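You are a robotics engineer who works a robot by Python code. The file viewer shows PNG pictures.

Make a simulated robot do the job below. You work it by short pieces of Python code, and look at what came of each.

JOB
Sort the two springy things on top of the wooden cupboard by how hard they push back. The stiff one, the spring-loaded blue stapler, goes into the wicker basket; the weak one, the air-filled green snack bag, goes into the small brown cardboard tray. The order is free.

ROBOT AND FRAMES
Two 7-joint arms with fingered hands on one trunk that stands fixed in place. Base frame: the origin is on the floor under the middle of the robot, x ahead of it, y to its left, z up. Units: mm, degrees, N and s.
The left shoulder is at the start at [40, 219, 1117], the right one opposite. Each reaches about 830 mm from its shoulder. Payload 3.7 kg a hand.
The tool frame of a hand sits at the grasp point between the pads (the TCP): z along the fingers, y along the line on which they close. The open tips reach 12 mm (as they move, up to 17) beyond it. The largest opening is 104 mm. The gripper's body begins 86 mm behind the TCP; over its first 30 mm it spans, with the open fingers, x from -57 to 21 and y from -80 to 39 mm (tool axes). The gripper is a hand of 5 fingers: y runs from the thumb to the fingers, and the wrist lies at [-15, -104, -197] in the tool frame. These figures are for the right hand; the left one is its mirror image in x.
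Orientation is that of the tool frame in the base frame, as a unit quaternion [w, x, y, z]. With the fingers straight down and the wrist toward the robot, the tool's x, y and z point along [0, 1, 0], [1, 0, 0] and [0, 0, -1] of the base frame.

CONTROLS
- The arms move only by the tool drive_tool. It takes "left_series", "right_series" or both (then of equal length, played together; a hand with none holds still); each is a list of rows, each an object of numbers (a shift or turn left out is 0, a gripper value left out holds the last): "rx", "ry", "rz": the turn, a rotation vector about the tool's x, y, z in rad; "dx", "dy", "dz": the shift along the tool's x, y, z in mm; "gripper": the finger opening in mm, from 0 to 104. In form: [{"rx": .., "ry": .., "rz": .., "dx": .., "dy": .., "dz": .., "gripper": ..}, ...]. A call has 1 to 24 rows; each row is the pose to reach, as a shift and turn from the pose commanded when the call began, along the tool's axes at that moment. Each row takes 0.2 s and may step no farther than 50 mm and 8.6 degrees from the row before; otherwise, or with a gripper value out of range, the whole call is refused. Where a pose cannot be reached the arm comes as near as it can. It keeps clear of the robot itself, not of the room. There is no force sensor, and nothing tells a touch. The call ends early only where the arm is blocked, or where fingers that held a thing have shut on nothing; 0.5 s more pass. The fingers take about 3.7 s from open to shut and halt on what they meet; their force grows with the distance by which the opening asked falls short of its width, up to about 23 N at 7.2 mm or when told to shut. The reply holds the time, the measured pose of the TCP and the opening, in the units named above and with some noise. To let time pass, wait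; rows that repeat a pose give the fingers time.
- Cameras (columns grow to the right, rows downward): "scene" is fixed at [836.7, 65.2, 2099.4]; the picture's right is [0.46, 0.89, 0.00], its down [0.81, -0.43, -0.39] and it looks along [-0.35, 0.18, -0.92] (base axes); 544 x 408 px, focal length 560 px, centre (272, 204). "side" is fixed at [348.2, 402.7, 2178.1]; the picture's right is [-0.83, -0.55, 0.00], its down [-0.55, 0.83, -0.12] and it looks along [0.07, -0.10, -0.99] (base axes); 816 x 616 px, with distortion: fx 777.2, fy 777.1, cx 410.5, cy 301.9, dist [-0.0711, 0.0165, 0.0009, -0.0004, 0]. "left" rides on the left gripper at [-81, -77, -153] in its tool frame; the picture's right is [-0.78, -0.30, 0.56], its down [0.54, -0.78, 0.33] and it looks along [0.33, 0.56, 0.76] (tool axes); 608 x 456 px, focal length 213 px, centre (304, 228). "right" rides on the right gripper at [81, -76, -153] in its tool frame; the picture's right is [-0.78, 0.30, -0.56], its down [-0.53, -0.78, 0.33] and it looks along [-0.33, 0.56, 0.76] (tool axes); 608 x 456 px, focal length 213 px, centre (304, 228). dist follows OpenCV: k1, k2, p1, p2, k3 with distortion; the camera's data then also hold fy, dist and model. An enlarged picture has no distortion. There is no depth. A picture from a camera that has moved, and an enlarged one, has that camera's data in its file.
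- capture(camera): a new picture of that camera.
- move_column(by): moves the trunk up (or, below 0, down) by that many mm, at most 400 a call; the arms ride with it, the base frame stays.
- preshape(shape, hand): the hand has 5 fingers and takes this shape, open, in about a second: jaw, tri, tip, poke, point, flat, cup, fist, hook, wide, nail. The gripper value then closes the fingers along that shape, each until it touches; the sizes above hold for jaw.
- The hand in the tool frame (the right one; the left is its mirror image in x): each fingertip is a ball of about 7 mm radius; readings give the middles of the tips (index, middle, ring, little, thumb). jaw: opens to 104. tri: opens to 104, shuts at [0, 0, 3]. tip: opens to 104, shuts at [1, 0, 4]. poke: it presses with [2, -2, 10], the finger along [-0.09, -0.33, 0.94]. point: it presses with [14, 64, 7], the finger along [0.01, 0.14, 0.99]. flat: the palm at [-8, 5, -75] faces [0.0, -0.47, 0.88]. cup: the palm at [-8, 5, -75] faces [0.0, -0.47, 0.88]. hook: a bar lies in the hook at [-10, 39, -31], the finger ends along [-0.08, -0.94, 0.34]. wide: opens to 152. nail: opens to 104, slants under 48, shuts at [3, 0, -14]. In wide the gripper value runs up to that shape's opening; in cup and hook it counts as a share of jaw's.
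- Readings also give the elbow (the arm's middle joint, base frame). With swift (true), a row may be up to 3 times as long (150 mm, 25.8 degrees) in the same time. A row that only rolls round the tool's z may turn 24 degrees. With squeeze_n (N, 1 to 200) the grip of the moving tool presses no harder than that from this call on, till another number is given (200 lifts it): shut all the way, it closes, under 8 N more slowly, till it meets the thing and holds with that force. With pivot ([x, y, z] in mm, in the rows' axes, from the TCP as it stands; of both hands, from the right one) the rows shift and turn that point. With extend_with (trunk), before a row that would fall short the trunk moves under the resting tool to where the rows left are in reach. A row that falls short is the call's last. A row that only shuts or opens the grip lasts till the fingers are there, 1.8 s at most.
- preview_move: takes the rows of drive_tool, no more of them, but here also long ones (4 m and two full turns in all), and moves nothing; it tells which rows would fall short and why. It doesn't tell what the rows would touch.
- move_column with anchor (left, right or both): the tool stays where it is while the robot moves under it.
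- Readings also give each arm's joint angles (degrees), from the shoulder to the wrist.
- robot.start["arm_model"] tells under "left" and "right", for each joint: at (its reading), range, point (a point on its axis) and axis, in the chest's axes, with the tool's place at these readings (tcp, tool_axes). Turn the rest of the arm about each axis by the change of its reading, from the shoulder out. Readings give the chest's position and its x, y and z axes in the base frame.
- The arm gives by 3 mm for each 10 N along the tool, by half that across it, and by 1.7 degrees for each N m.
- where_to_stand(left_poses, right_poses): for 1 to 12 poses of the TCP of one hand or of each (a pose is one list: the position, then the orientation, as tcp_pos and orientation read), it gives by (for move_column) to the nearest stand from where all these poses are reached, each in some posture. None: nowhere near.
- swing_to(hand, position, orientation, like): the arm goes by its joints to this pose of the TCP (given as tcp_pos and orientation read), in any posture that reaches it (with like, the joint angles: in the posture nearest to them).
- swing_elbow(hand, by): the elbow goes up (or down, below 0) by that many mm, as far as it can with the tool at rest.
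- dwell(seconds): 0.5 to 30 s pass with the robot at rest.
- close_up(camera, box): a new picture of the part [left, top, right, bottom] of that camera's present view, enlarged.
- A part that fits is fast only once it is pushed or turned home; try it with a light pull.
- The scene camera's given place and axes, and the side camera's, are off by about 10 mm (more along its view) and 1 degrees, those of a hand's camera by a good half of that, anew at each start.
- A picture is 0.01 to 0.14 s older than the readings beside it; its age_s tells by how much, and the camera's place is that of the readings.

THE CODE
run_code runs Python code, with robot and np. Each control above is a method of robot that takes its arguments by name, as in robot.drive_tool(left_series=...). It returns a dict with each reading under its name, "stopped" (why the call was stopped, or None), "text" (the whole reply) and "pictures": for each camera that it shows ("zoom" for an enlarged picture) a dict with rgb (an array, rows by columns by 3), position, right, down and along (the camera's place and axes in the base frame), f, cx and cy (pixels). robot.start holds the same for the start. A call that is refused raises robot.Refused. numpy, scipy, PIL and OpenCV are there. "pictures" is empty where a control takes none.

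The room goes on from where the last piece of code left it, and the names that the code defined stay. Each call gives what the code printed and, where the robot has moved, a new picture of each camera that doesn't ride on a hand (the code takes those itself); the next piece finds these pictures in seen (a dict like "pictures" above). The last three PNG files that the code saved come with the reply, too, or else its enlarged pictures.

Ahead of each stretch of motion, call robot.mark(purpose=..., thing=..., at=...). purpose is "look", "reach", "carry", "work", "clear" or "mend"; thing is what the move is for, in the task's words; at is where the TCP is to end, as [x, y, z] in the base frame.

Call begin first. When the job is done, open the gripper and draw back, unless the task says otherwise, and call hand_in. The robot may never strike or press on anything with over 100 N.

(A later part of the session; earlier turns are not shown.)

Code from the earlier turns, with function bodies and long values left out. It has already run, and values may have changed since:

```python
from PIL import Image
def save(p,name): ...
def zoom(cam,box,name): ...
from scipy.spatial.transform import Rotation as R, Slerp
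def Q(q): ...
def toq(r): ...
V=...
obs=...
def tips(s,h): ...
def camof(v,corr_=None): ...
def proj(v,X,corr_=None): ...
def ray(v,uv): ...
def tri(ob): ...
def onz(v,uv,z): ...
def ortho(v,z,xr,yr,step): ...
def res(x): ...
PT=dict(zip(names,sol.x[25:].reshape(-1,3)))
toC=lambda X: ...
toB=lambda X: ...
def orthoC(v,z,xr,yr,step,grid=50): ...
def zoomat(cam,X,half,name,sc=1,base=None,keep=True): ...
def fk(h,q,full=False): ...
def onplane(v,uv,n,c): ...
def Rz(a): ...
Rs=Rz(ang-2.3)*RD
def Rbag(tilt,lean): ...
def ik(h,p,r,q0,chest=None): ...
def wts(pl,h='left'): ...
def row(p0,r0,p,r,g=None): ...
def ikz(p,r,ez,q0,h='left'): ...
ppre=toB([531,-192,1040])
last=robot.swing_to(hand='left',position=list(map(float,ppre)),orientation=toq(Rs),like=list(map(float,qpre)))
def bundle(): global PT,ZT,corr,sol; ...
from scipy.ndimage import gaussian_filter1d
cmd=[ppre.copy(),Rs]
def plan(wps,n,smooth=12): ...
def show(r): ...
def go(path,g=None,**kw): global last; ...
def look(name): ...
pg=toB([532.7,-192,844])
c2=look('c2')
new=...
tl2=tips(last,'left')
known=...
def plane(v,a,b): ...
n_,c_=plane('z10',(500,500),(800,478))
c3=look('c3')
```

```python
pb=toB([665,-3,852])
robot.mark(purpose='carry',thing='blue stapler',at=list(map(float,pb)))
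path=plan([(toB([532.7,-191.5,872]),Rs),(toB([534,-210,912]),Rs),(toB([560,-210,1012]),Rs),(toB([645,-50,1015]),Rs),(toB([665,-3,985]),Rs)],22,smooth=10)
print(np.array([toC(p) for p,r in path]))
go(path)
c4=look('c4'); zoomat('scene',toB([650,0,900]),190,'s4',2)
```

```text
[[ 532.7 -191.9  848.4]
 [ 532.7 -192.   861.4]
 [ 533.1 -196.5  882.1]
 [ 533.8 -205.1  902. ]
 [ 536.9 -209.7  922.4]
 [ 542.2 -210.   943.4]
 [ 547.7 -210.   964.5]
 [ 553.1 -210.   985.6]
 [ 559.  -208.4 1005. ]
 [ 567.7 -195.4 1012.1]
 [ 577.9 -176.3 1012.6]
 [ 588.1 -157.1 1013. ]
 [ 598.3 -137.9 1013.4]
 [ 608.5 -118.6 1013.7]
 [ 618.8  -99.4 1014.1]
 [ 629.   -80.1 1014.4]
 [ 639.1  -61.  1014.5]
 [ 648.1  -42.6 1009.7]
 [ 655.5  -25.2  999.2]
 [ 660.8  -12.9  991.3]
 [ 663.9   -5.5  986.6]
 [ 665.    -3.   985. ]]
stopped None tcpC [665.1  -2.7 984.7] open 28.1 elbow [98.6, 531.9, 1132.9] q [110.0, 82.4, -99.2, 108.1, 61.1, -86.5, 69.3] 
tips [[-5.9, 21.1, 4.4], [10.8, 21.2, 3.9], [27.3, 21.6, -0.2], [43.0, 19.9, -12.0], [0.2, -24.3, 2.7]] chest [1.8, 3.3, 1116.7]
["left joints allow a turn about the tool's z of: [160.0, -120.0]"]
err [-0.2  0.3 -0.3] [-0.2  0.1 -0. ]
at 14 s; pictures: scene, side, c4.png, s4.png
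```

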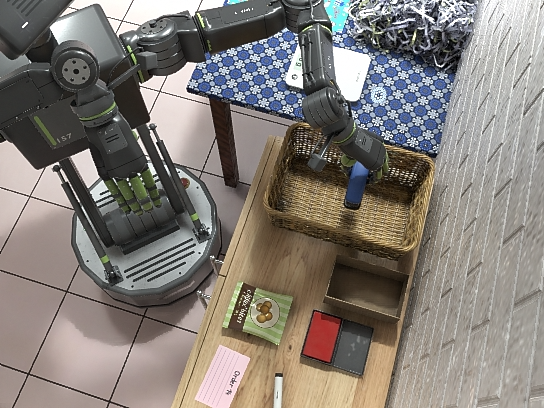

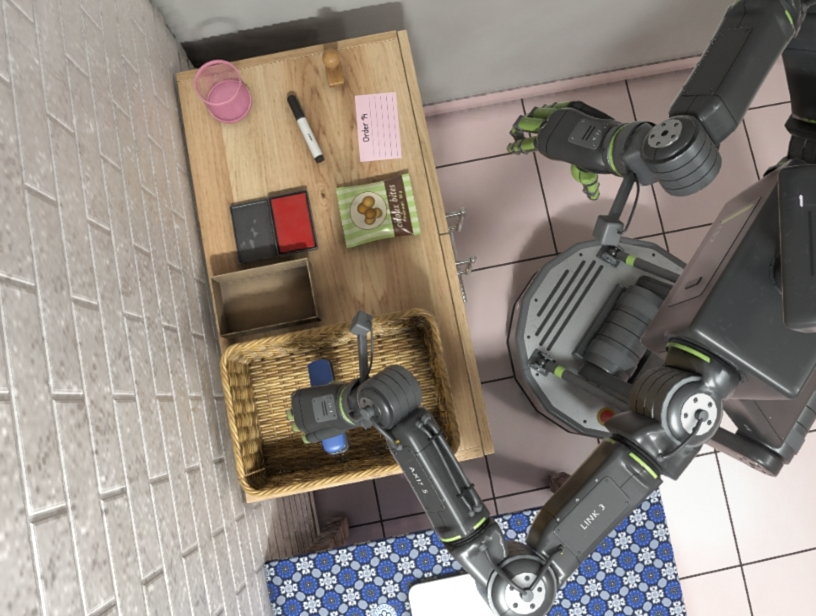

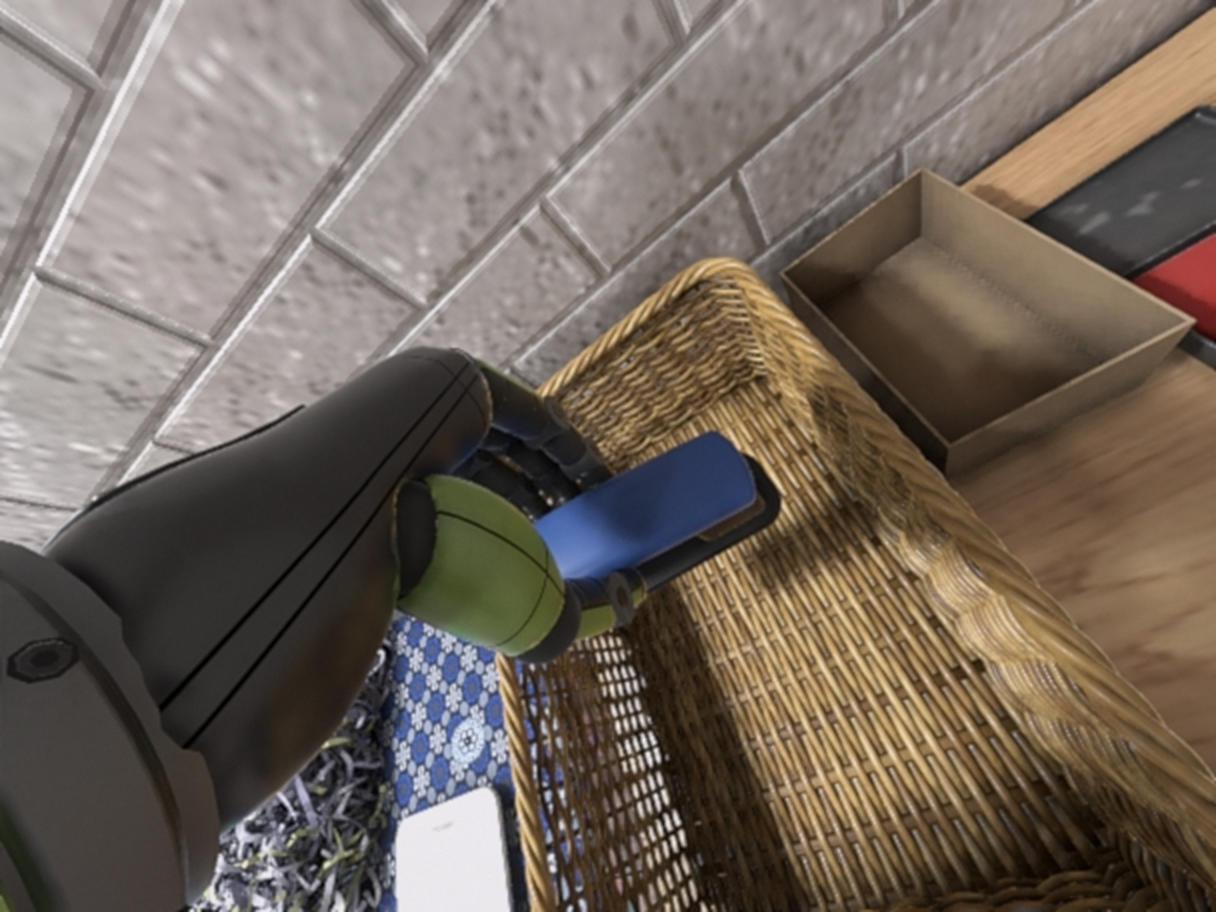

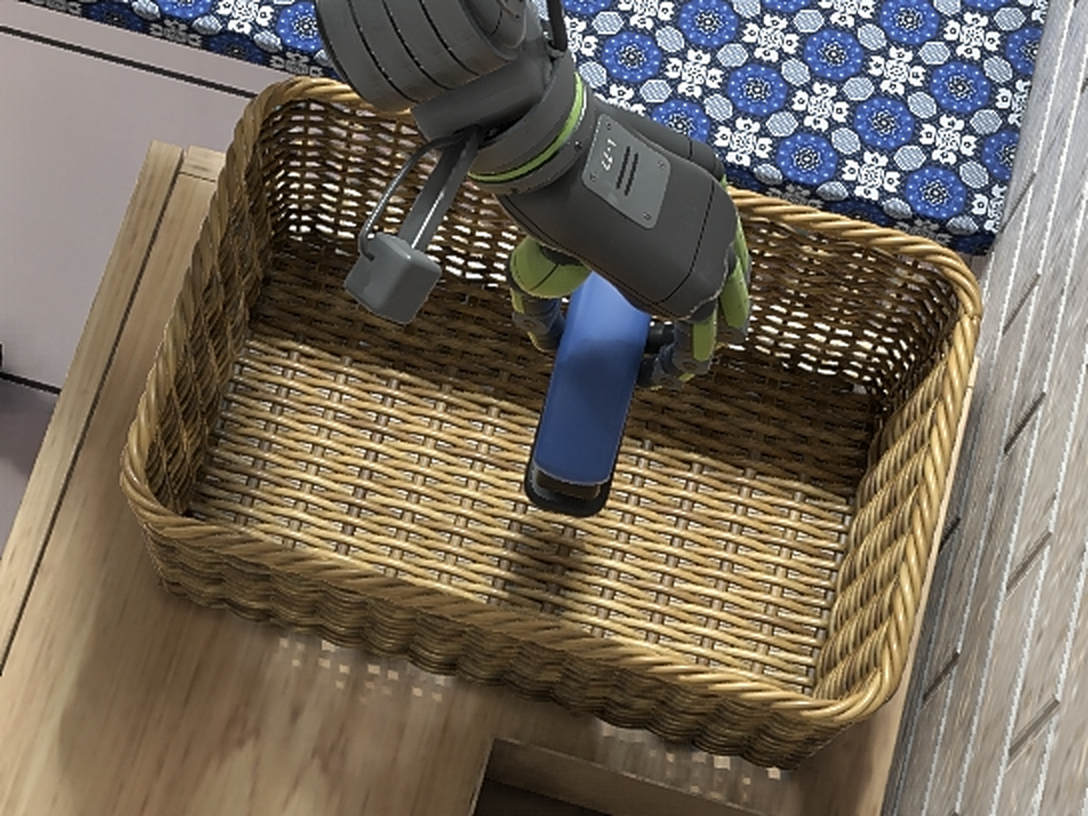

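```python
pb=toB([665,-3,851])
robot.mark(purpose='carry',thing='blue stapler',at=list(map(float,pb)))
go(plan([(pb,Rs)],9))
c5=look('c5'); zoomat('scene',toB([650,0,900]),190,'s5',2)
```

```text
stopped None tcpC [665.   -3.  852.2] open 27.6 elbow [102.5, 530.5, 1116.3] q [93.3, 82.2, -106.3, 108.2, 48.6, -69.0, 82.8] 
tips [[-5.9, 21.1, 4.4], [10.8, 21.2, 3.9], [27.3, 21.6, -0.2], [43.0, 19.9, -12.0], [0.2, -24.3, 2.7]] chest [1.6, 3.1, 1116.8]
["left joints allow a turn about the tool's z of: [200.0, -120.0]"]
err [ 0.  -0.   1.2] [-0.1  0.  -0. ]
at 17 s; pictures: scene, side, c5.png, s5.png
```

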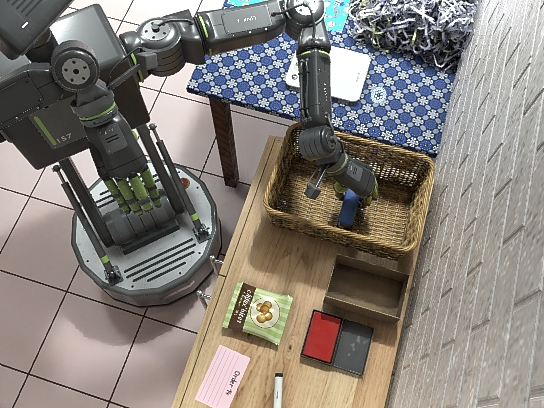

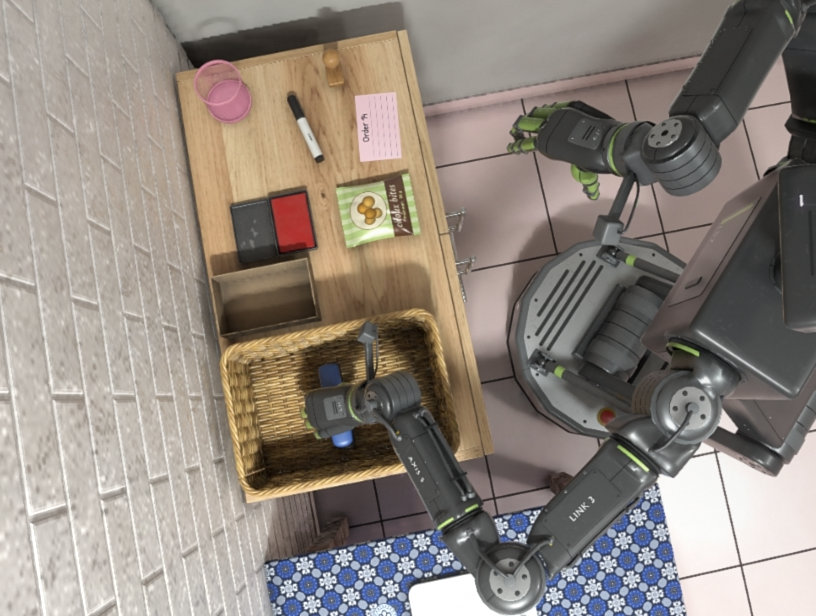

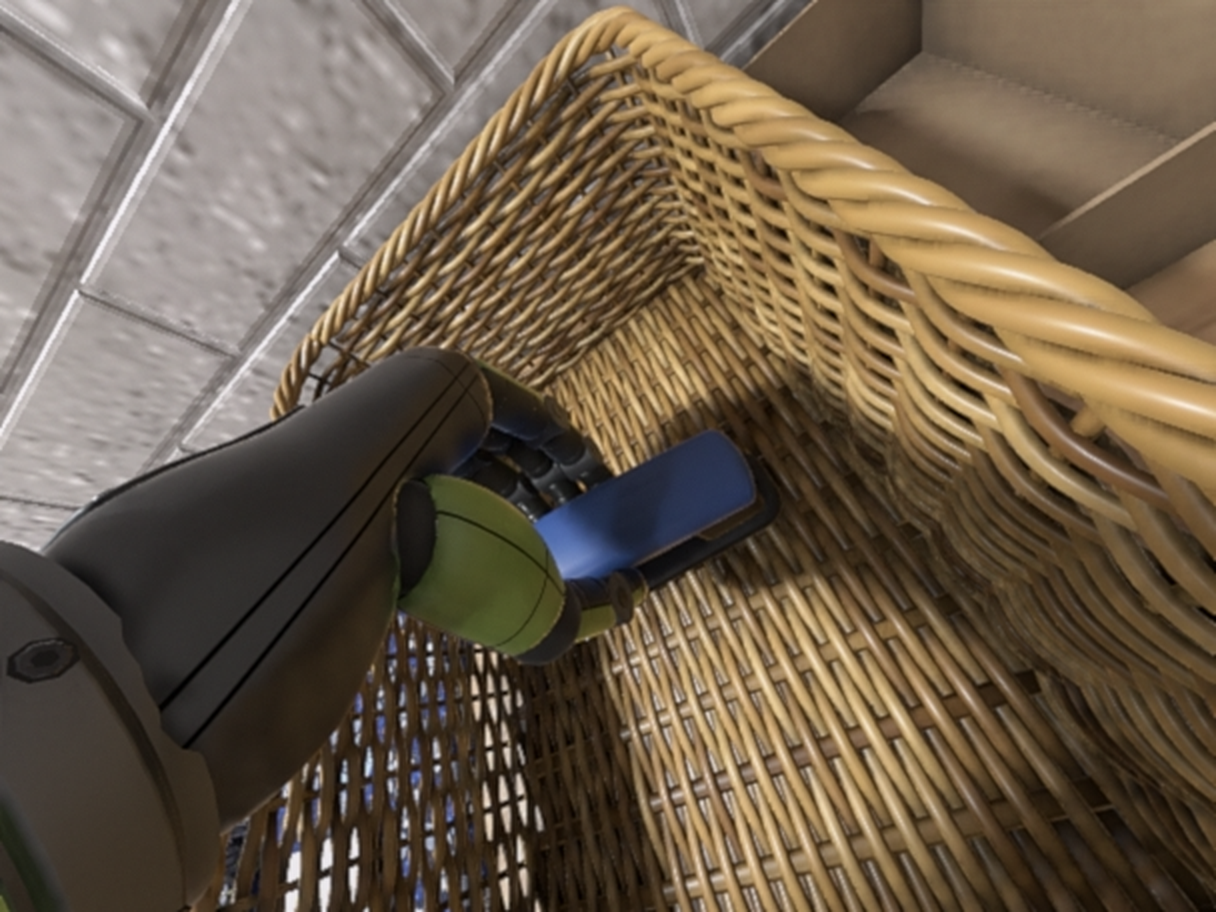

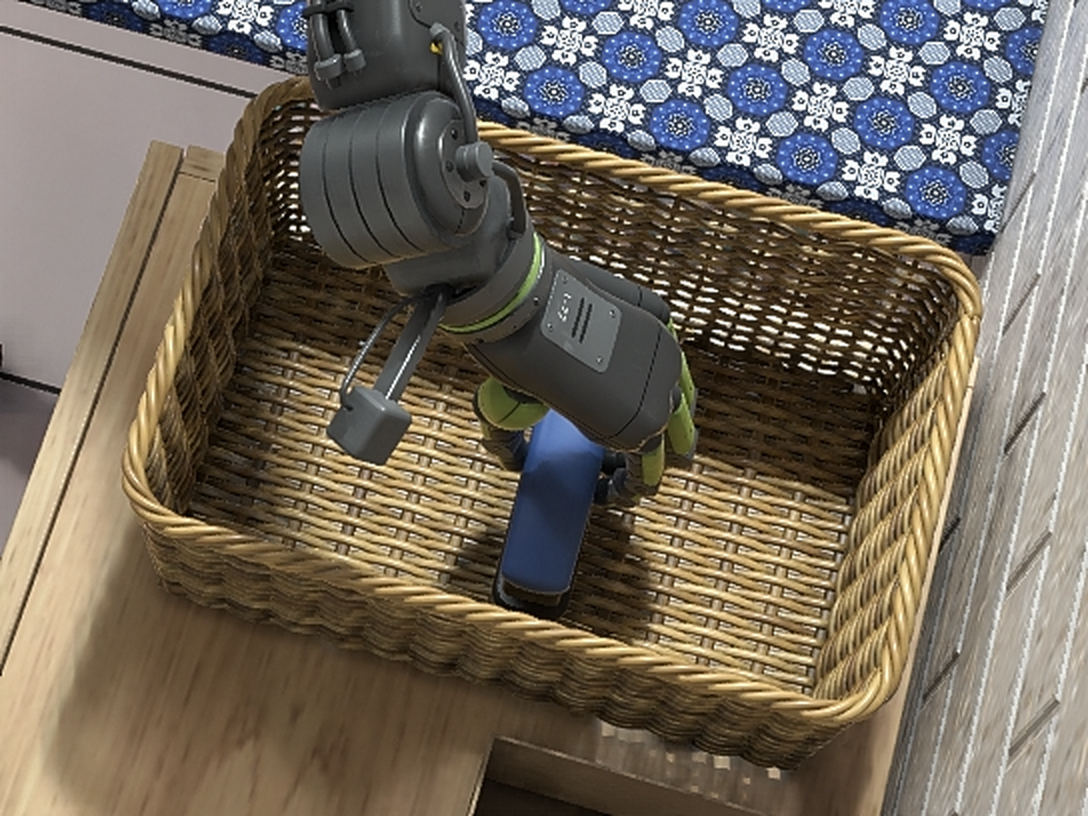

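```python
import itertools,time
def sim(cases):
    C=np.array(cases,float); a,b,pw,flap,mu,th0,x0=C.T; n=len(C)   # low wall at x=0, far wall at 99, rim 61
    t=np.linspace(0,2*np.pi,48,endpoint=False)
    px=a[:,None]*np.sign(np.cos(t))*np.abs(np.cos(t))**(2/pw[:,None]); py=b[:,None]*np.sign(np.sin(t))*np.abs(np.sin(t))**(2/pw[:,None])
    px=np.c_[px,flap,-flap]; py=np.c_[py,0*a,0*a]
    th=np.radians(th0); x=x0.copy(); z=np.full(n,100.); I=(a*a+b*b)/3.5
    def rim(x,z,th):
        rx,rz=99-x,61-z; c,s_=np.cos(th),np.sin(th); lx,ly=c*rx+s_*rz,-s_*rx+c*rz
        F=(np.abs(lx/a)**pw+np.abs(ly/b)**pw)**(1/pw); gx=np.sign(lx)*np.abs(lx/a/F)**(pw-1)/a; gy=np.sign(ly)*np.abs(ly/b/F)**(pw-1)/b; g=np.hypot(gx,gy)
        d2=np.where((lx>0)&(lx<flap)&(ly<2),ly+.5,-1)
        return [((1-F)/g,-(c*gx-s_*gy)/g,-(s_*gx+c*gy)/g,rx,rz),(d2,-s_,c,rx,rz)]
    for _ in range(200): z=np.where(rim(x,z,th)[0][0]<-1,z-.25,z)
    z0=z.copy(); vx=0*x;vz=0*x;w=0*x; st=np.zeros((5,n)); dt=2e-4;k=6e4;cd=300; ar=np.arange(n);o=np.ones(n)
    for it in range(5000):
        c,s_=np.cos(th)[:,None],np.sin(th)[:,None]; X=c*px-s_*py; Z=s_*px+c*py; below=(Z+z[:,None])<60.5
        i=Z.argmin(1); j=np.where(below,X,1e3).argmin(1); m=np.where(below,X,-1e3).argmax(1)
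        cs=[(-(z+Z[ar,i]),0*o,o,X[ar,i],Z[ar,i]),(np.where(below[ar,j],-(x+X[ar,j]),-1),o,0*o,X[ar,j],Z[ar,j]),(np.where(below[ar,m]&(m==X.argmax(1)),x+X[ar,m]-99,-1),-o,0*o,X[ar,m],Z[ar,m])]+rim(x,z,th)
        fx=0*o;fz=-9810*o;tq=0*o
        for q_,(d,nx,nz,rx,rz) in enumerate(cs):
            ux,uz=vx-w*rz,vz+w*rx; vn=ux*nx+uz*nz; vt=ux*nz-uz*nx
            N=np.where(d>0,np.maximum(0,k*d-cd*vn),0); st[q_]=np.clip(st[q_]+vt*dt,-mu*N/k,mu*N/k); T=np.clip(-k*st[q_]-cd*vt,-mu*N,mu*N)
            Fx,Fz=N*nx+T*nz,N*nz-T*nx; fx=fx+Fx;fz=fz+Fz;tq=tq+rx*Fz-rz*Fx
        vx=vx+fx*dt;vz=vz+fz*dt;w=w+tq/I*dt;x=x+vx*dt;z=z+vz*dt;th=th+w*dt
    return z0,z,np.degrees(th),x
shapes=[(51,17,2.3,55.5),(51,17,2.3,50),(55,17,2.3,55.5),(46,16,8,55.5),(50,16,8,40)]; mus=[.4,.7,1.]; starts=[(0,58),(5,62),(10,69),(20,76),(17,67),(30,80)]
t0=time.time(); out=sim([sh_+(m,)+s_ for s_ in starts for sh_ in shapes for m in mus]); print(time.time()-t0)
for i,s_ in enumerate(starts):
    sl=slice(15*i,15*i+15); print(s_,'z0',out[0][sl][::3].round(),'\n  z ',out[1][sl].round(),'\n  th',out[2][sl].round())
```

```text
1.0834832191467285
(0, 58) z0 [73. 73. 74. 77. 78.] 
  z  [32. 33. 33. 21. 33. 34. 30. 37. 37. 34. 35. 35. 33. 40. 41.] 
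  th [33. 34. 34. 14. 34. 36. 27. 37. 38. 31. 33. 33. 25. 38. 40.]
(5, 62) z0 [72. 72. 72. 74. 74.] 
  z  [32. 37. 38. 21. 37. 38. 31. 40. 40. 39. 41. 41. 43. 43. 43.] 
  th [33. 42. 43. 14. 42. 43. 28. 42. 43. 40. 45. 45. 43. 44. 45.]
(10, 69) z0 [72. 72. 72. 73. 73.] 
  z  [33. 42. 43. 39. 41. 42. 42. 44. 44. 43. 44. 44. 45. 46. 46.] 
  th [34. 50. 50. 47. 50. 51. 45. 49. 50. 50. 52. 53. 49. 51. 51.]
(20, 76) z0 [71. 71. 71. 70. 70.] 
  z  [37. 47. 48. 44. 45. 46. 46. 48. 48. 46. 48. 48. 48. 48. 49.] 
  th [42. 58. 60. 56. 60. 62. 53. 58. 59. 56. 60. 61. 57. 59. 61.]
(17, 67) z0 [68. 68. 68. 69. 69.] 
  z  [33. 42. 42. 40. 41. 42. 42. 44. 44. 43. 44. 44. 45. 46. 46.] 
  th [34. 49. 50. 47. 50. 51. 45. 49. 50. 50. 52. 52. 49. 50. 51.]
(30, 80) z0 [70. 70. 70. 70. 70.] 
  z  [47. 50. 51. 46. 48. 48. 48. 50. 51. 49. 50. 51. 49. 50. 51.] 
  th [57. 64. 67. 62. 67. 69. 59. 64. 67. 61. 66. 67. 62. 66. 74.]
at 17 s; pictures: none, as the robot has not moved
```

```python
robot.mark(purpose='clear',thing='blue stapler',at=list(map(float,pb)))
last=robot.preshape(shape='wide',hand='left'); show(last)
Rb=Rbag(0,8); pbag=toB([513,-312.5,819])
path=plan([(toB([665,-3,985]),Rs),(toB([535,-285,990]),Rz(12)*Rbag(0,7)),(toB([513,-312.5,925]),Rb),(toB([513,-312.5,862]),Rb)],24,smooth=18)
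print(np.array([toC(p) for p,r in path]))
print(robot.preview_move(left_series=[row(*cmd,p,r) for p,r in path])['text'])
c6=look('c6')
```

```text
stopped None tcpC [664.9  -2.7 850.4] open 145.6 elbow [103.6, 529.9, 1115.2] q [93.2, 82.3, -106.3, 108.2, 48.5, -68.9, 82.8] 
tips [[-5.9, 79.4, -11.9], [10.6, 79.3, -10.4], [27.1, 78.2, -13.1], [46.2, 72.1, -32.2], [2.0, -80.6, -11.0]] chest [1.6, 3.0, 1116.7]
[]
[[ 665.    -3.   857.9]
 [ 665.    -3.   878.5]
 [ 665.    -3.   912.9]
 [ 665.    -3.1  947.1]
 [ 663.4   -6.5  976.1]
 [ 656.   -22.5  985. ]
 [ 646.3  -43.6  985.7]
 [ 636.4  -65.   986.1]
 [ 626.6  -86.3  986.5]
 [ 616.7 -107.7  986.9]
 [ 606.9 -129.   987.2]
 [ 597.  -150.4  987.6]
 [ 587.2 -171.8  988. ]
 [ 577.4 -193.1  988.4]
 [ 567.5 -214.5  988.7]
 [ 557.7 -235.8  989.1]
 [ 547.8 -257.2  989.5]
 [ 537.9 -277.8  987.1]
 [ 527.9 -293.7  968.2]
 [ 518.2 -306.   938.5]
 [ 513.4 -312.   906. ]
 [ 513.  -312.5  881.6]
 [ 513.  -312.5  866.9]
 [ 513.  -312.5  862. ]]
every row is in reach
left fingertips at the last pose, as now bent (base frame): [[629.0, 103.0, 874.0], [640.0, 116.0, 874.0], [651.0, 127.0, 880.0], [659.0, 142.0, 902.0], [518.0, 223.0, 875.0]]
at 18 s; pictures: scene, side, c6.png
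```

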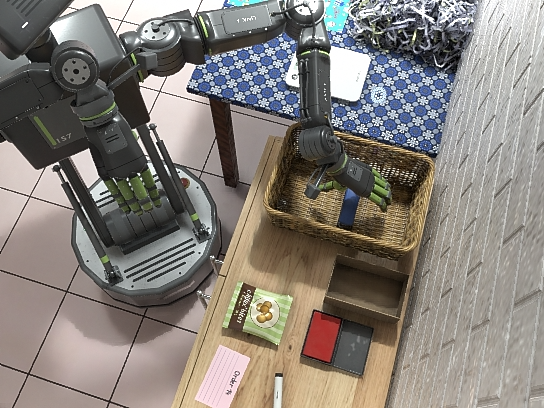

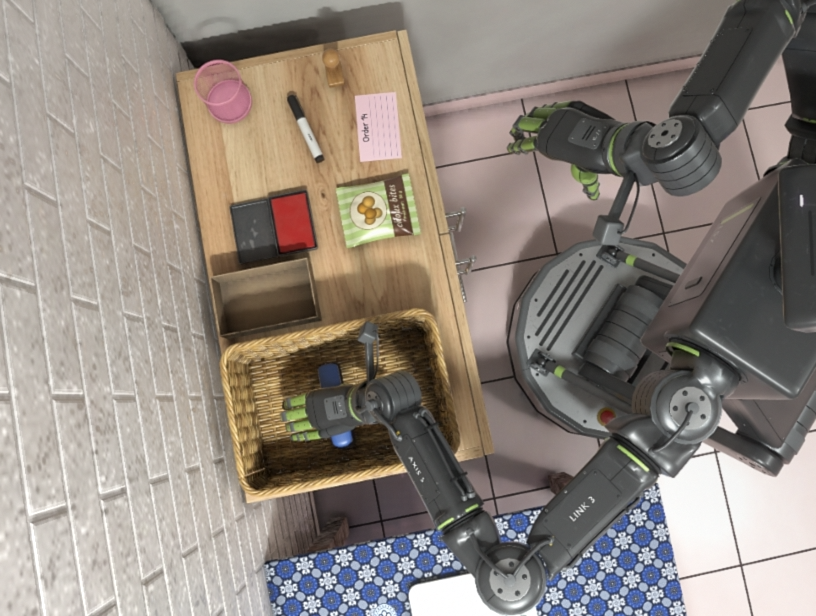

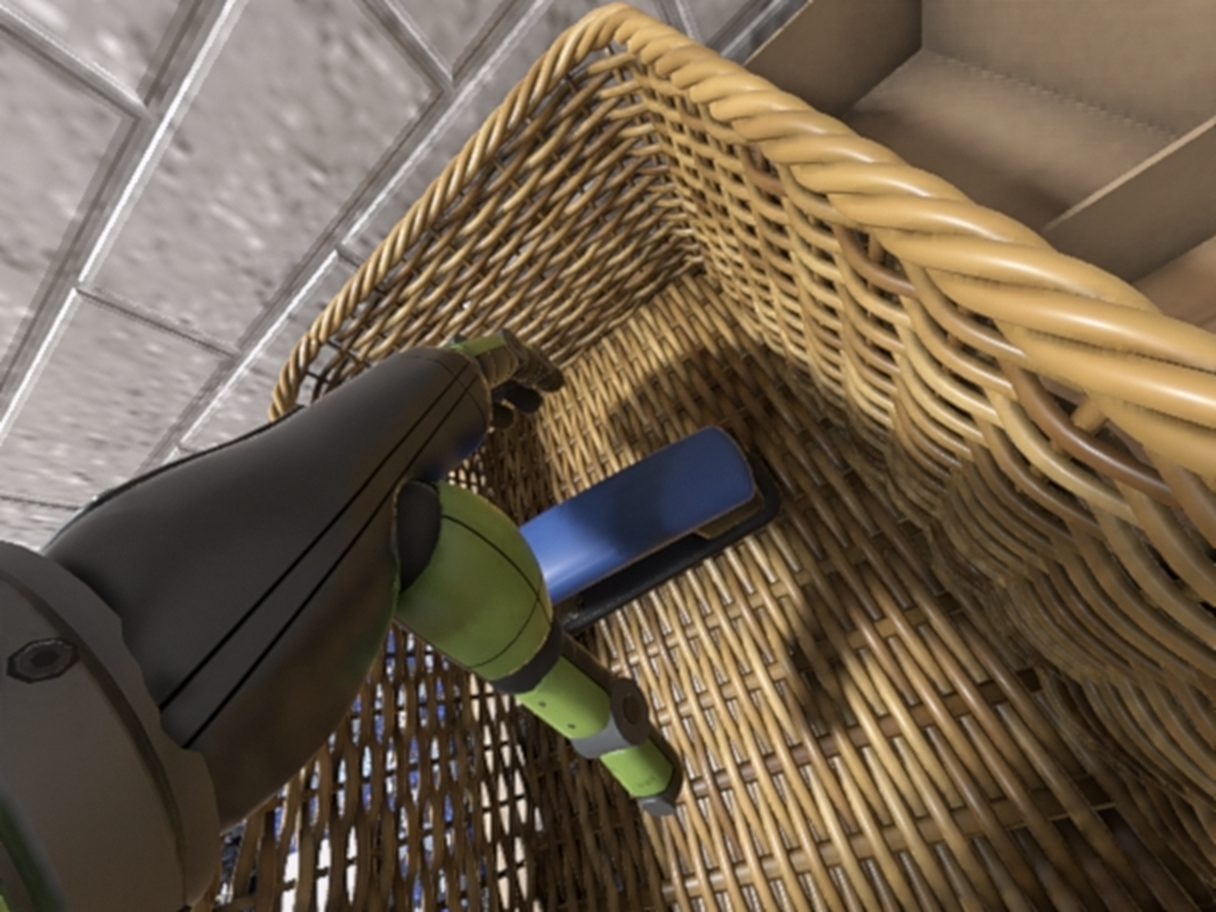

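```python
robot.mark(purpose='reach',thing='green snack bag',at=list(map(float,pbag)))
go(path,g=[None]*8+[120]*16)
c7=look('c7'); zoomat('scene',toB([515,-312,840]),110,'s7',2); zoomat('left',toB([515,-312,825]),80,'c7z',2,base=c7)
print(toC(tips(last,'left')))
```

```text
stopped None tcpC [ 513.5 -311.2  862.4] open 120.6 elbow [280.9, 425.6, 1115.9] q [90.3, 44.0, -101.0, 91.0, 78.4, -42.7, 5.5] 
tips [[-6.1, 65.8, -2.6], [10.3, 66.4, -0.9], [26.8, 66.2, -3.7], [43.2, 64.3, -24.7], [0.5, -67.5, -3.5]] chest [2.1, 0.2, 1117.4]
["left joints allow a turn about the tool's z of: [100.0, -180.0]"]
err [-0.6  1.3  0.4] [-0.   0.   0.2]
[[ 504.7 -376.7  864.1]
 [ 521.2 -377.9  864.7]
 [ 537.1 -378.3  869.7]
 [ 550.5 -376.9  892.8]
 [ 516.1 -243.7  866. ]]
at 23 s; pictures: scene, side, c7.png, s7.png, c7z.png
```

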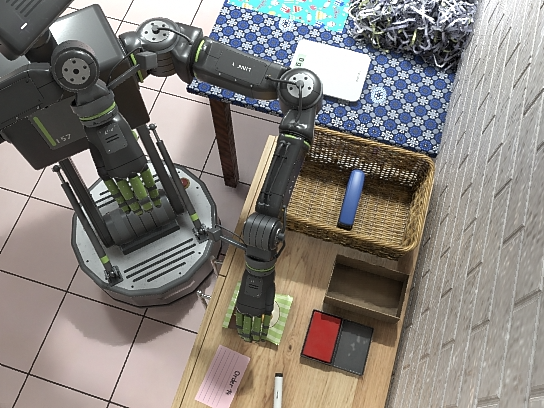

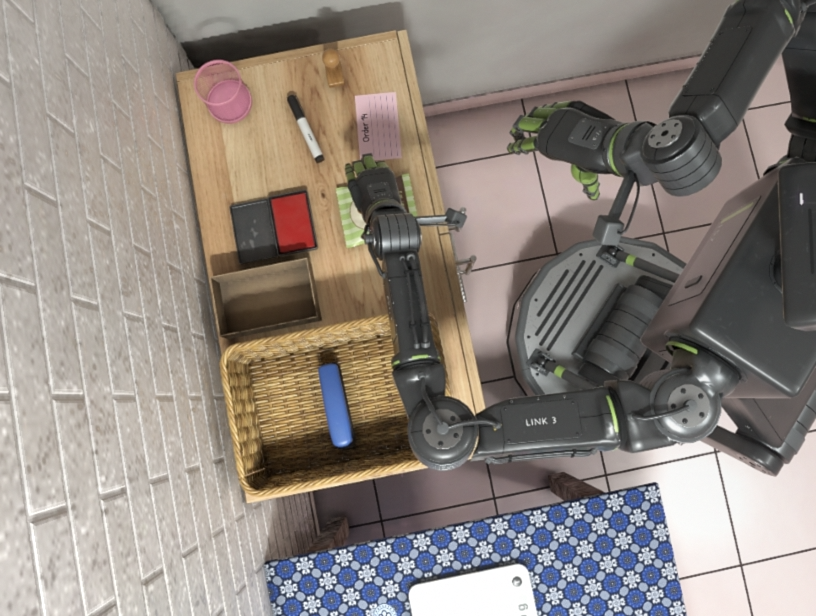

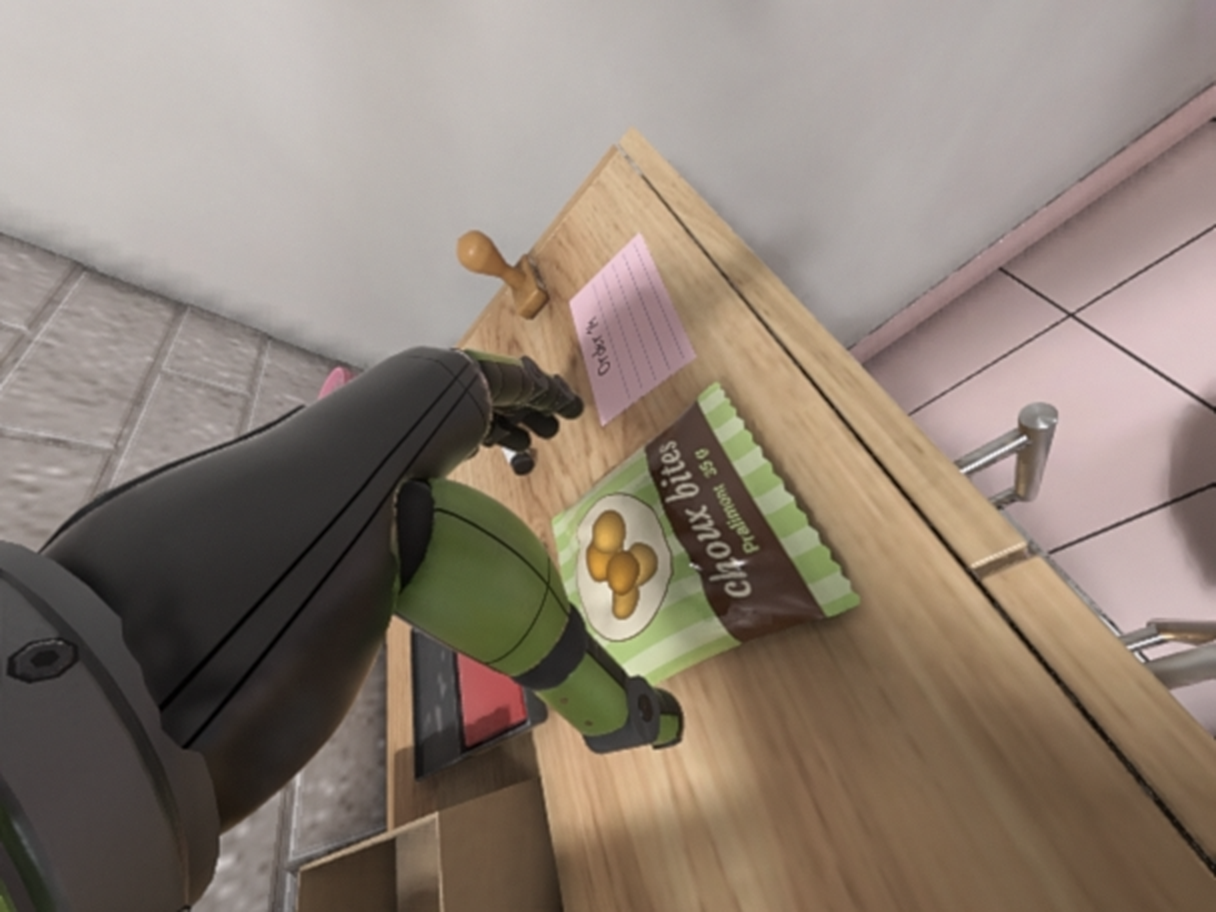

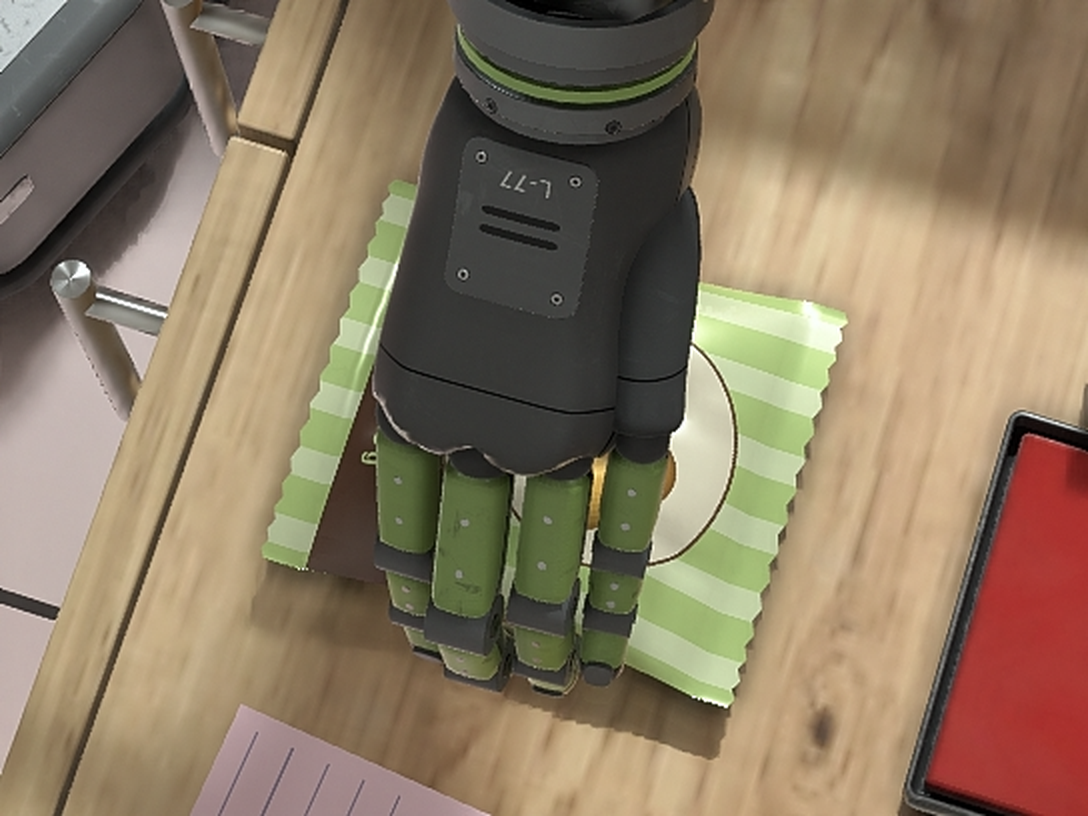

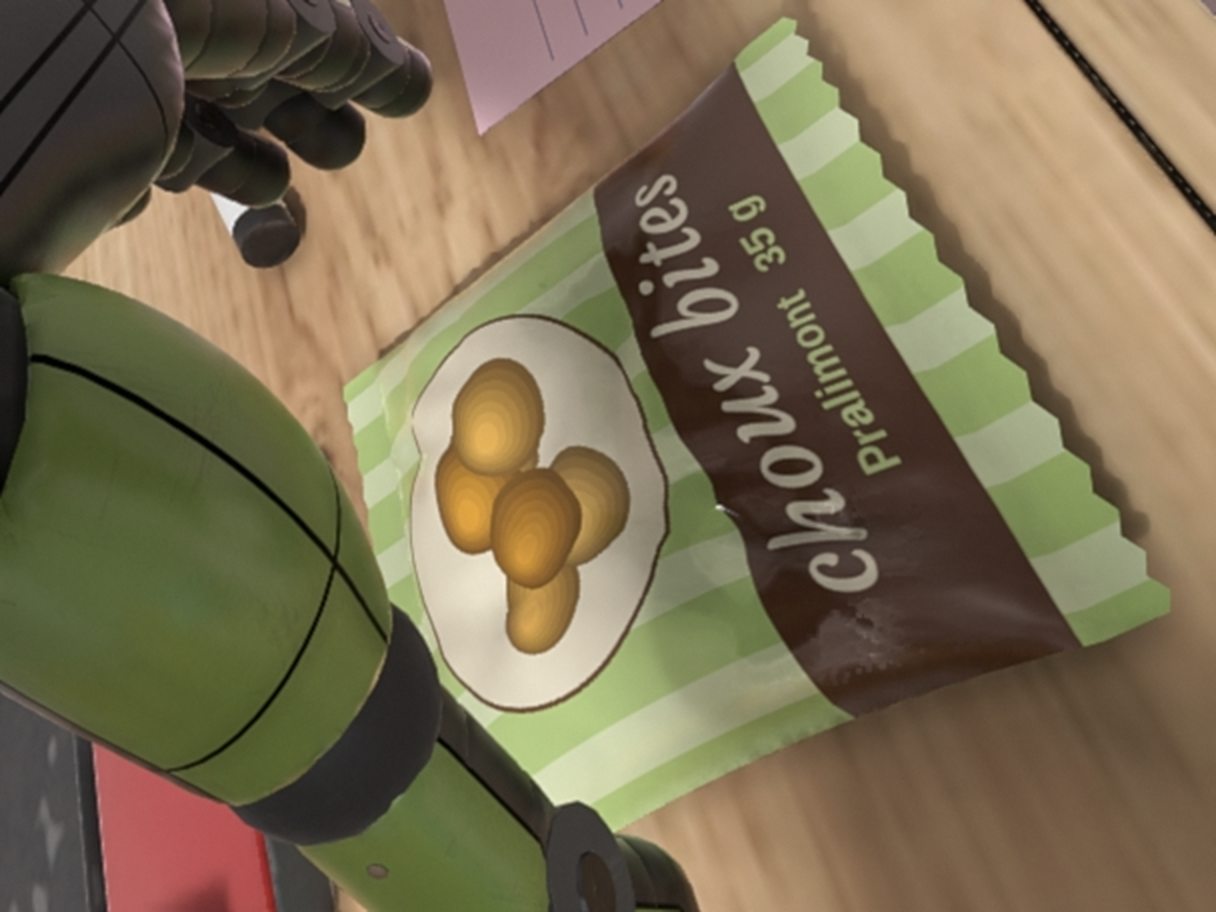

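```python
new={'B1':dict(c7z=(1170,610)),'B2':dict(c7z=(792,17)),'B3':dict(c7z=(344,387)),'Bc':dict(c7z=(535,527)),'cA':dict(c7z=(480,135)),'cB':dict(c7=(696,355)),'cC':dict(c7=(641,232)),'cD':dict(c7=(569,301)),'T2':dict(c7=(438,811),c4=(1195,321)),'T1':dict(c4=(948,446)),'T3':dict(c4=(922,168)),'T4':dict(c4=(780,273))}
mx=0
for n,d in new.items():
    for v,uv in d.items():
        e=toC(onz(v,uv,PT[n][2])-PT[n]); print(n,v,proj(v,PT[n])-uv,e)
        if n[0]=='B': mx=max(mx,abs(e[1]))
    obs[n].update(d)
bundle()
assert mx<4
Bm=toC(np.mean([PT[k] for k in('B1','B2','B3','B4')],0)); print(Bm)
pbag=toB([Bm[0]-4,Bm[1]-0.5,Bm[2]+1])
robot.mark(purpose='reach',thing='green snack bag',at=list(map(float,pbag)))
go(plan([(pbag,Rb)],5)+[(pbag,Rb)],g=[None]*5+[0],squeeze_n=5)
c8=look('c8'); zoomat('scene',toB([515,-312,830]),110,'s8',2); zoomat('left',toB([515,-312,825]),85,'c8z',2,base=c8)
print(toC(tips(last,'left')))
```

```text
B1 c7z [ 0.1 -3.9] [0.3 0.4 0. ]
B2 c7z [-9.4  0.3] [-1.4  1.3  0. ]
B3 c7z [-6.   1.4] [-1.9  0.9  0. ]
Bc c7z [-9.4  2.4] [-2.   0.6  0. ]
cA c7z [-4.8 -2.7] [-0.9  1.8  0. ]
cB c7 [-1.6  1. ] [-1.   0.2  0. ]
cC c7 [-3.  -0.2] [-1.5  3.   0. ]
cD c7 [-1.7  0.7] [-1.6  1.2  0. ]
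T2 c7 [-6.1  4.5] [-5.5 -0.5  0. ]
T2 c4 [ 5.1 -6.6] [-1.3  3.1  0. ]
T1 c4 [ 2.9 -3.6] [-0.8  2.2  0. ]
T3 c4 [ 1.2 -4.4] [-2.3  2.6  0. ]
T4 c4 [ 2.1 -3.5] [-1.4  2.6  0. ]
{'scene': array([ 5. ,  6.5,  9.4, -0. ,  0. ,  0.1]), 'side': array([ 2.8,  6.9,  3.4, -0.1, -0.4, -0.1]), 'right': array([-1. , -3.7, -2.3,  0. ,  0.4,  0.1]), 'left': array([ 1.4,  4.3, 11.4,  0.4,  0. ,  0.1])} 798.7321110716875 94.68859277009545 [1.3 0.5 0.3 1.3]
T1 [ 661.2 -147.   860.4]
T2 [ 655.7 -249.8  861.4]
T3 [ 824.8 -256.6  861.2]
T4 [ 828.4 -154.3  861.7]
B1 [ 453.  -253.9  814.5]
B2 [ 448.1 -365.7  815.9]
B3 [ 581.3 -371.8  812.9]
B4 [ 586.  -259.5  818.4]
Bc [ 531.4 -306.7  831.3]
[ 517.1 -312.7  815.4]
stopped None tcpC [ 513.9 -312.3  816.2] open 18.5 elbow [285.0, 420.2, 1100.6] q [87.0, 42.8, -104.1, 88.9, 75.3, -37.5, 6.8] 
tips [[-5.7, 2.0, 3.9], [10.9, -0.2, 3.5], [27.3, 0.9, 0.6], [43.3, 60.2, -21.0], [-0.3, -39.2, 2.3]] chest [2.5, 1.0, 1115.4]
["left joints allow a turn about the tool's z of: [90.0, -180.0]"]
err [-0.2  1.2 -0.2] [0.1 0.1 0.2]
[[ 508.7 -314.1  811.5]
 [ 525.1 -312.5  814.3]
 [ 540.9 -314.2  819.4]
 [ 551.6 -374.   842.9]
 [ 515.3 -273.1  814. ]]
at 31 s; pictures: scene, side, c8.png, s8.png, c8z.png
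```

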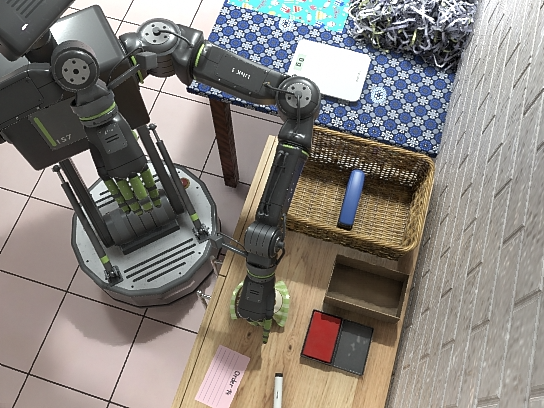

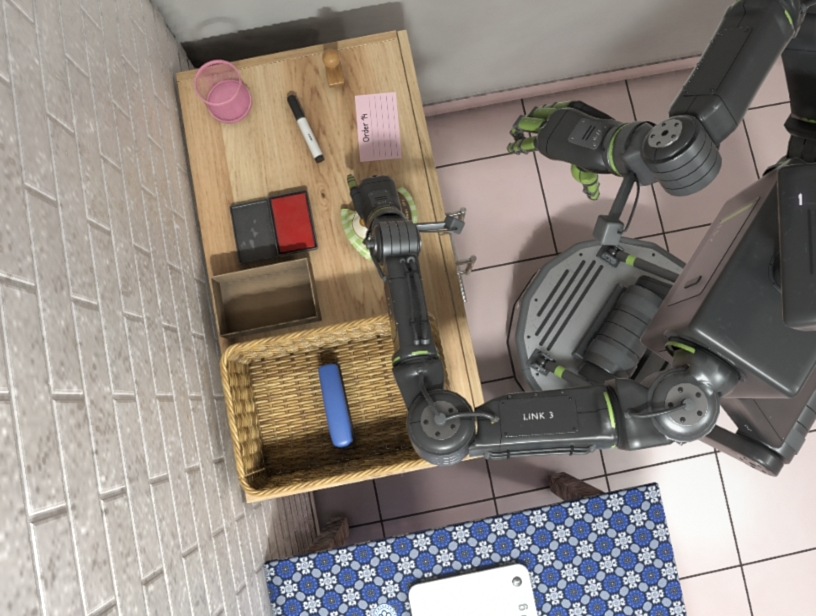

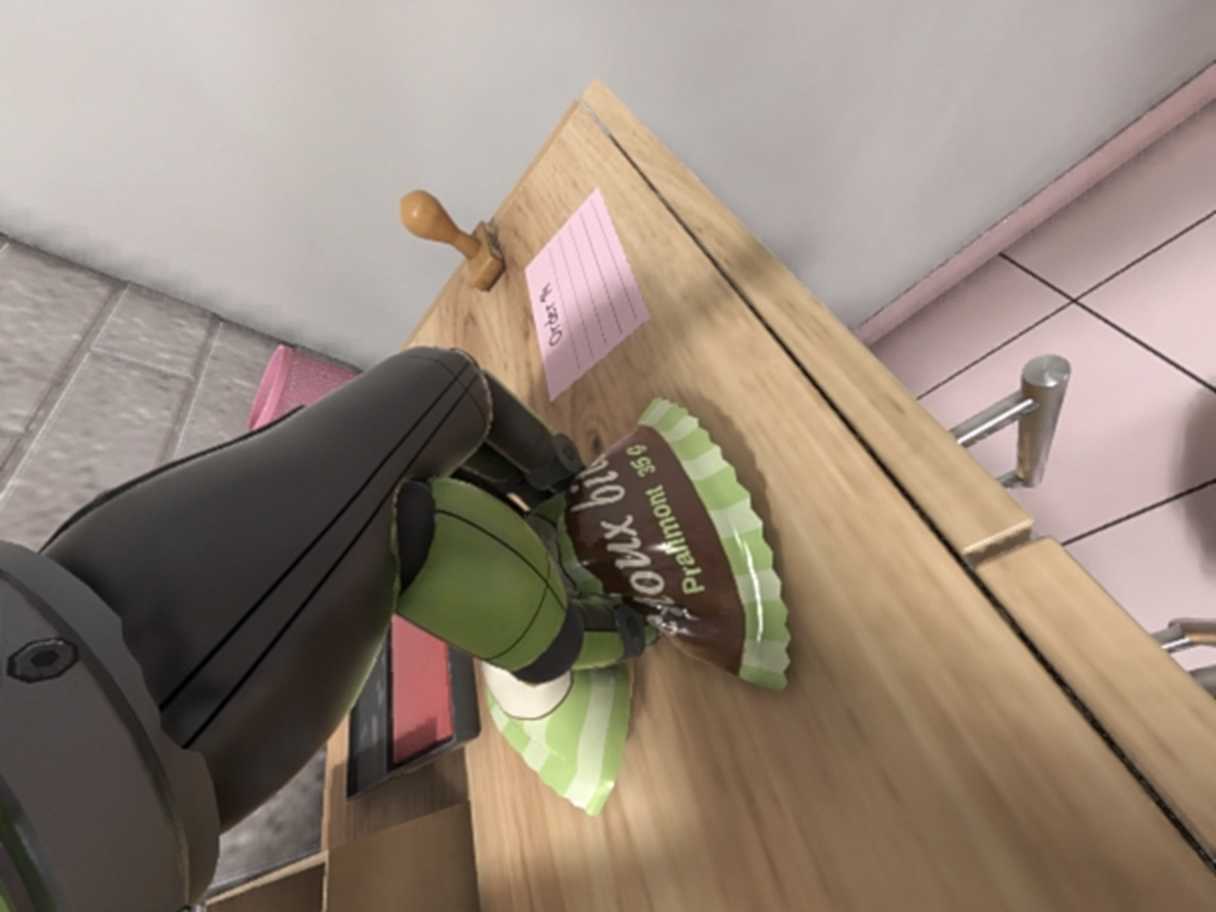

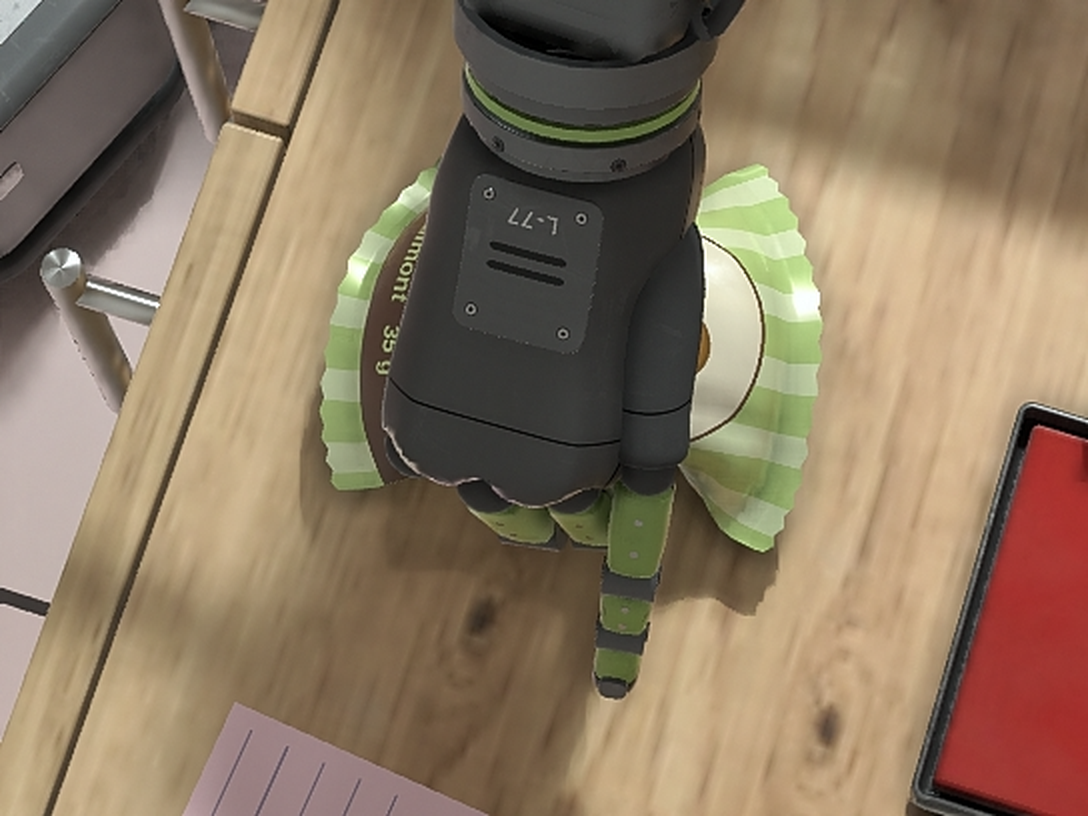

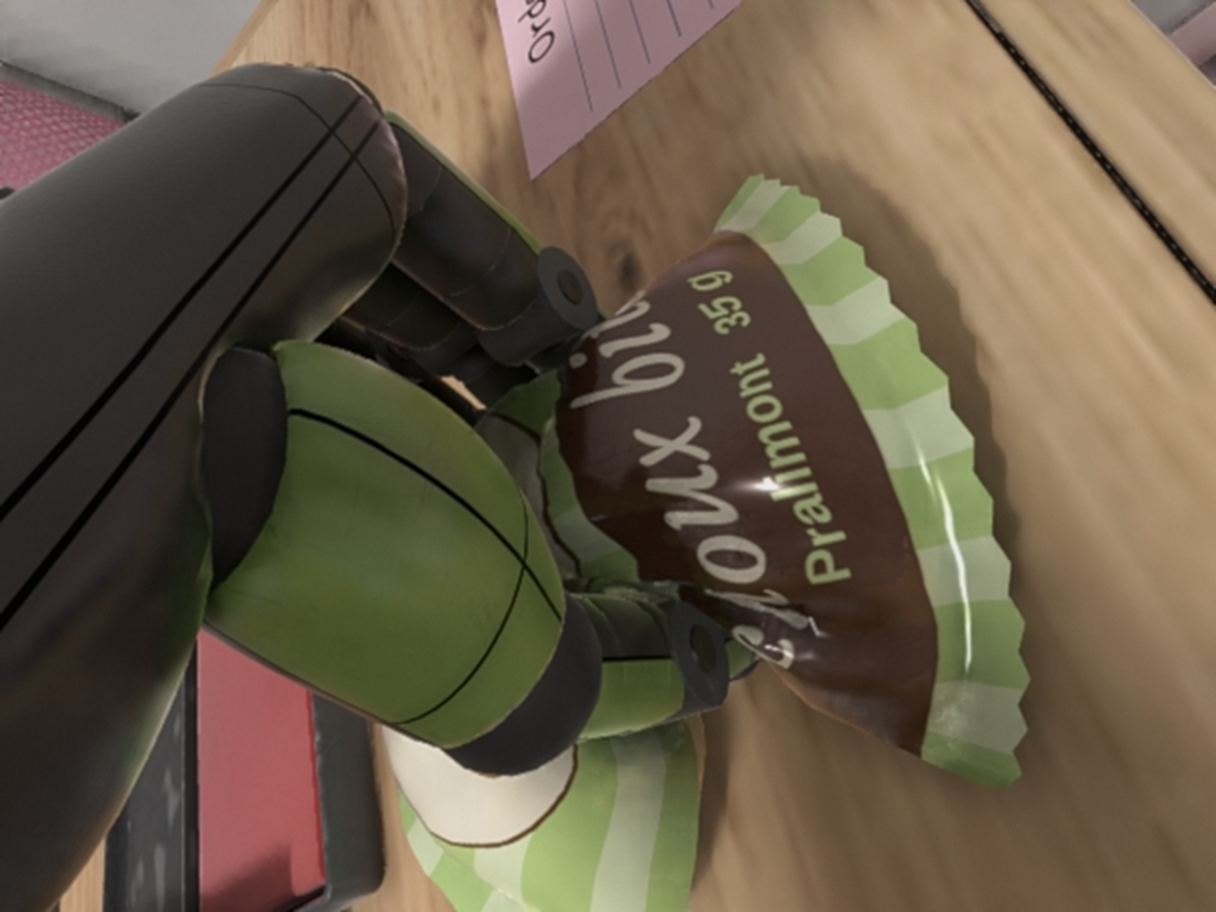

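```python
print('B2',toC(tri(dict(c8=(657,399),s8=(333,487)))),'B4',toC(tri(dict(c8=(595,815),s8=(763,166)))))
for z in(808,815,825): print(z,'B1',toC(onz('c8',(785,688),z)),'B3',toC(onz('s8',(768,550),z)),'ends',toC(onz('s8',(820,380),z)),toC(onz('s8',(335,300),z)))
zoomat('side',toB([515,-300,830]),100,'d8',1); zoomat('right',toB([515,-300,830]),100,'r8',2)
```

```text
B2 [ 464.1 -344.5  818.9] B4 [ 553.3 -229.1  820.3]
808 B1 [ 478.6 -239.4  808. ] B3 [ 580.5 -328.9  808. ] ends [ 582.7 -280.4  808. ] [ 448.  -293.2  808. ]
815 B1 [ 475.7 -239.2  815. ] B3 [ 580.8 -330.3  815. ] ends [ 583. -282.  815.] [ 448.9 -294.7  815. ]
825 B1 [ 471.5 -238.9  825. ] B3 [ 581.1 -332.2  825. ] ends [ 583.2 -284.3  825. ] [ 450.3 -296.9  825. ]
at 31 s; pictures: d8.png, r8.png
```

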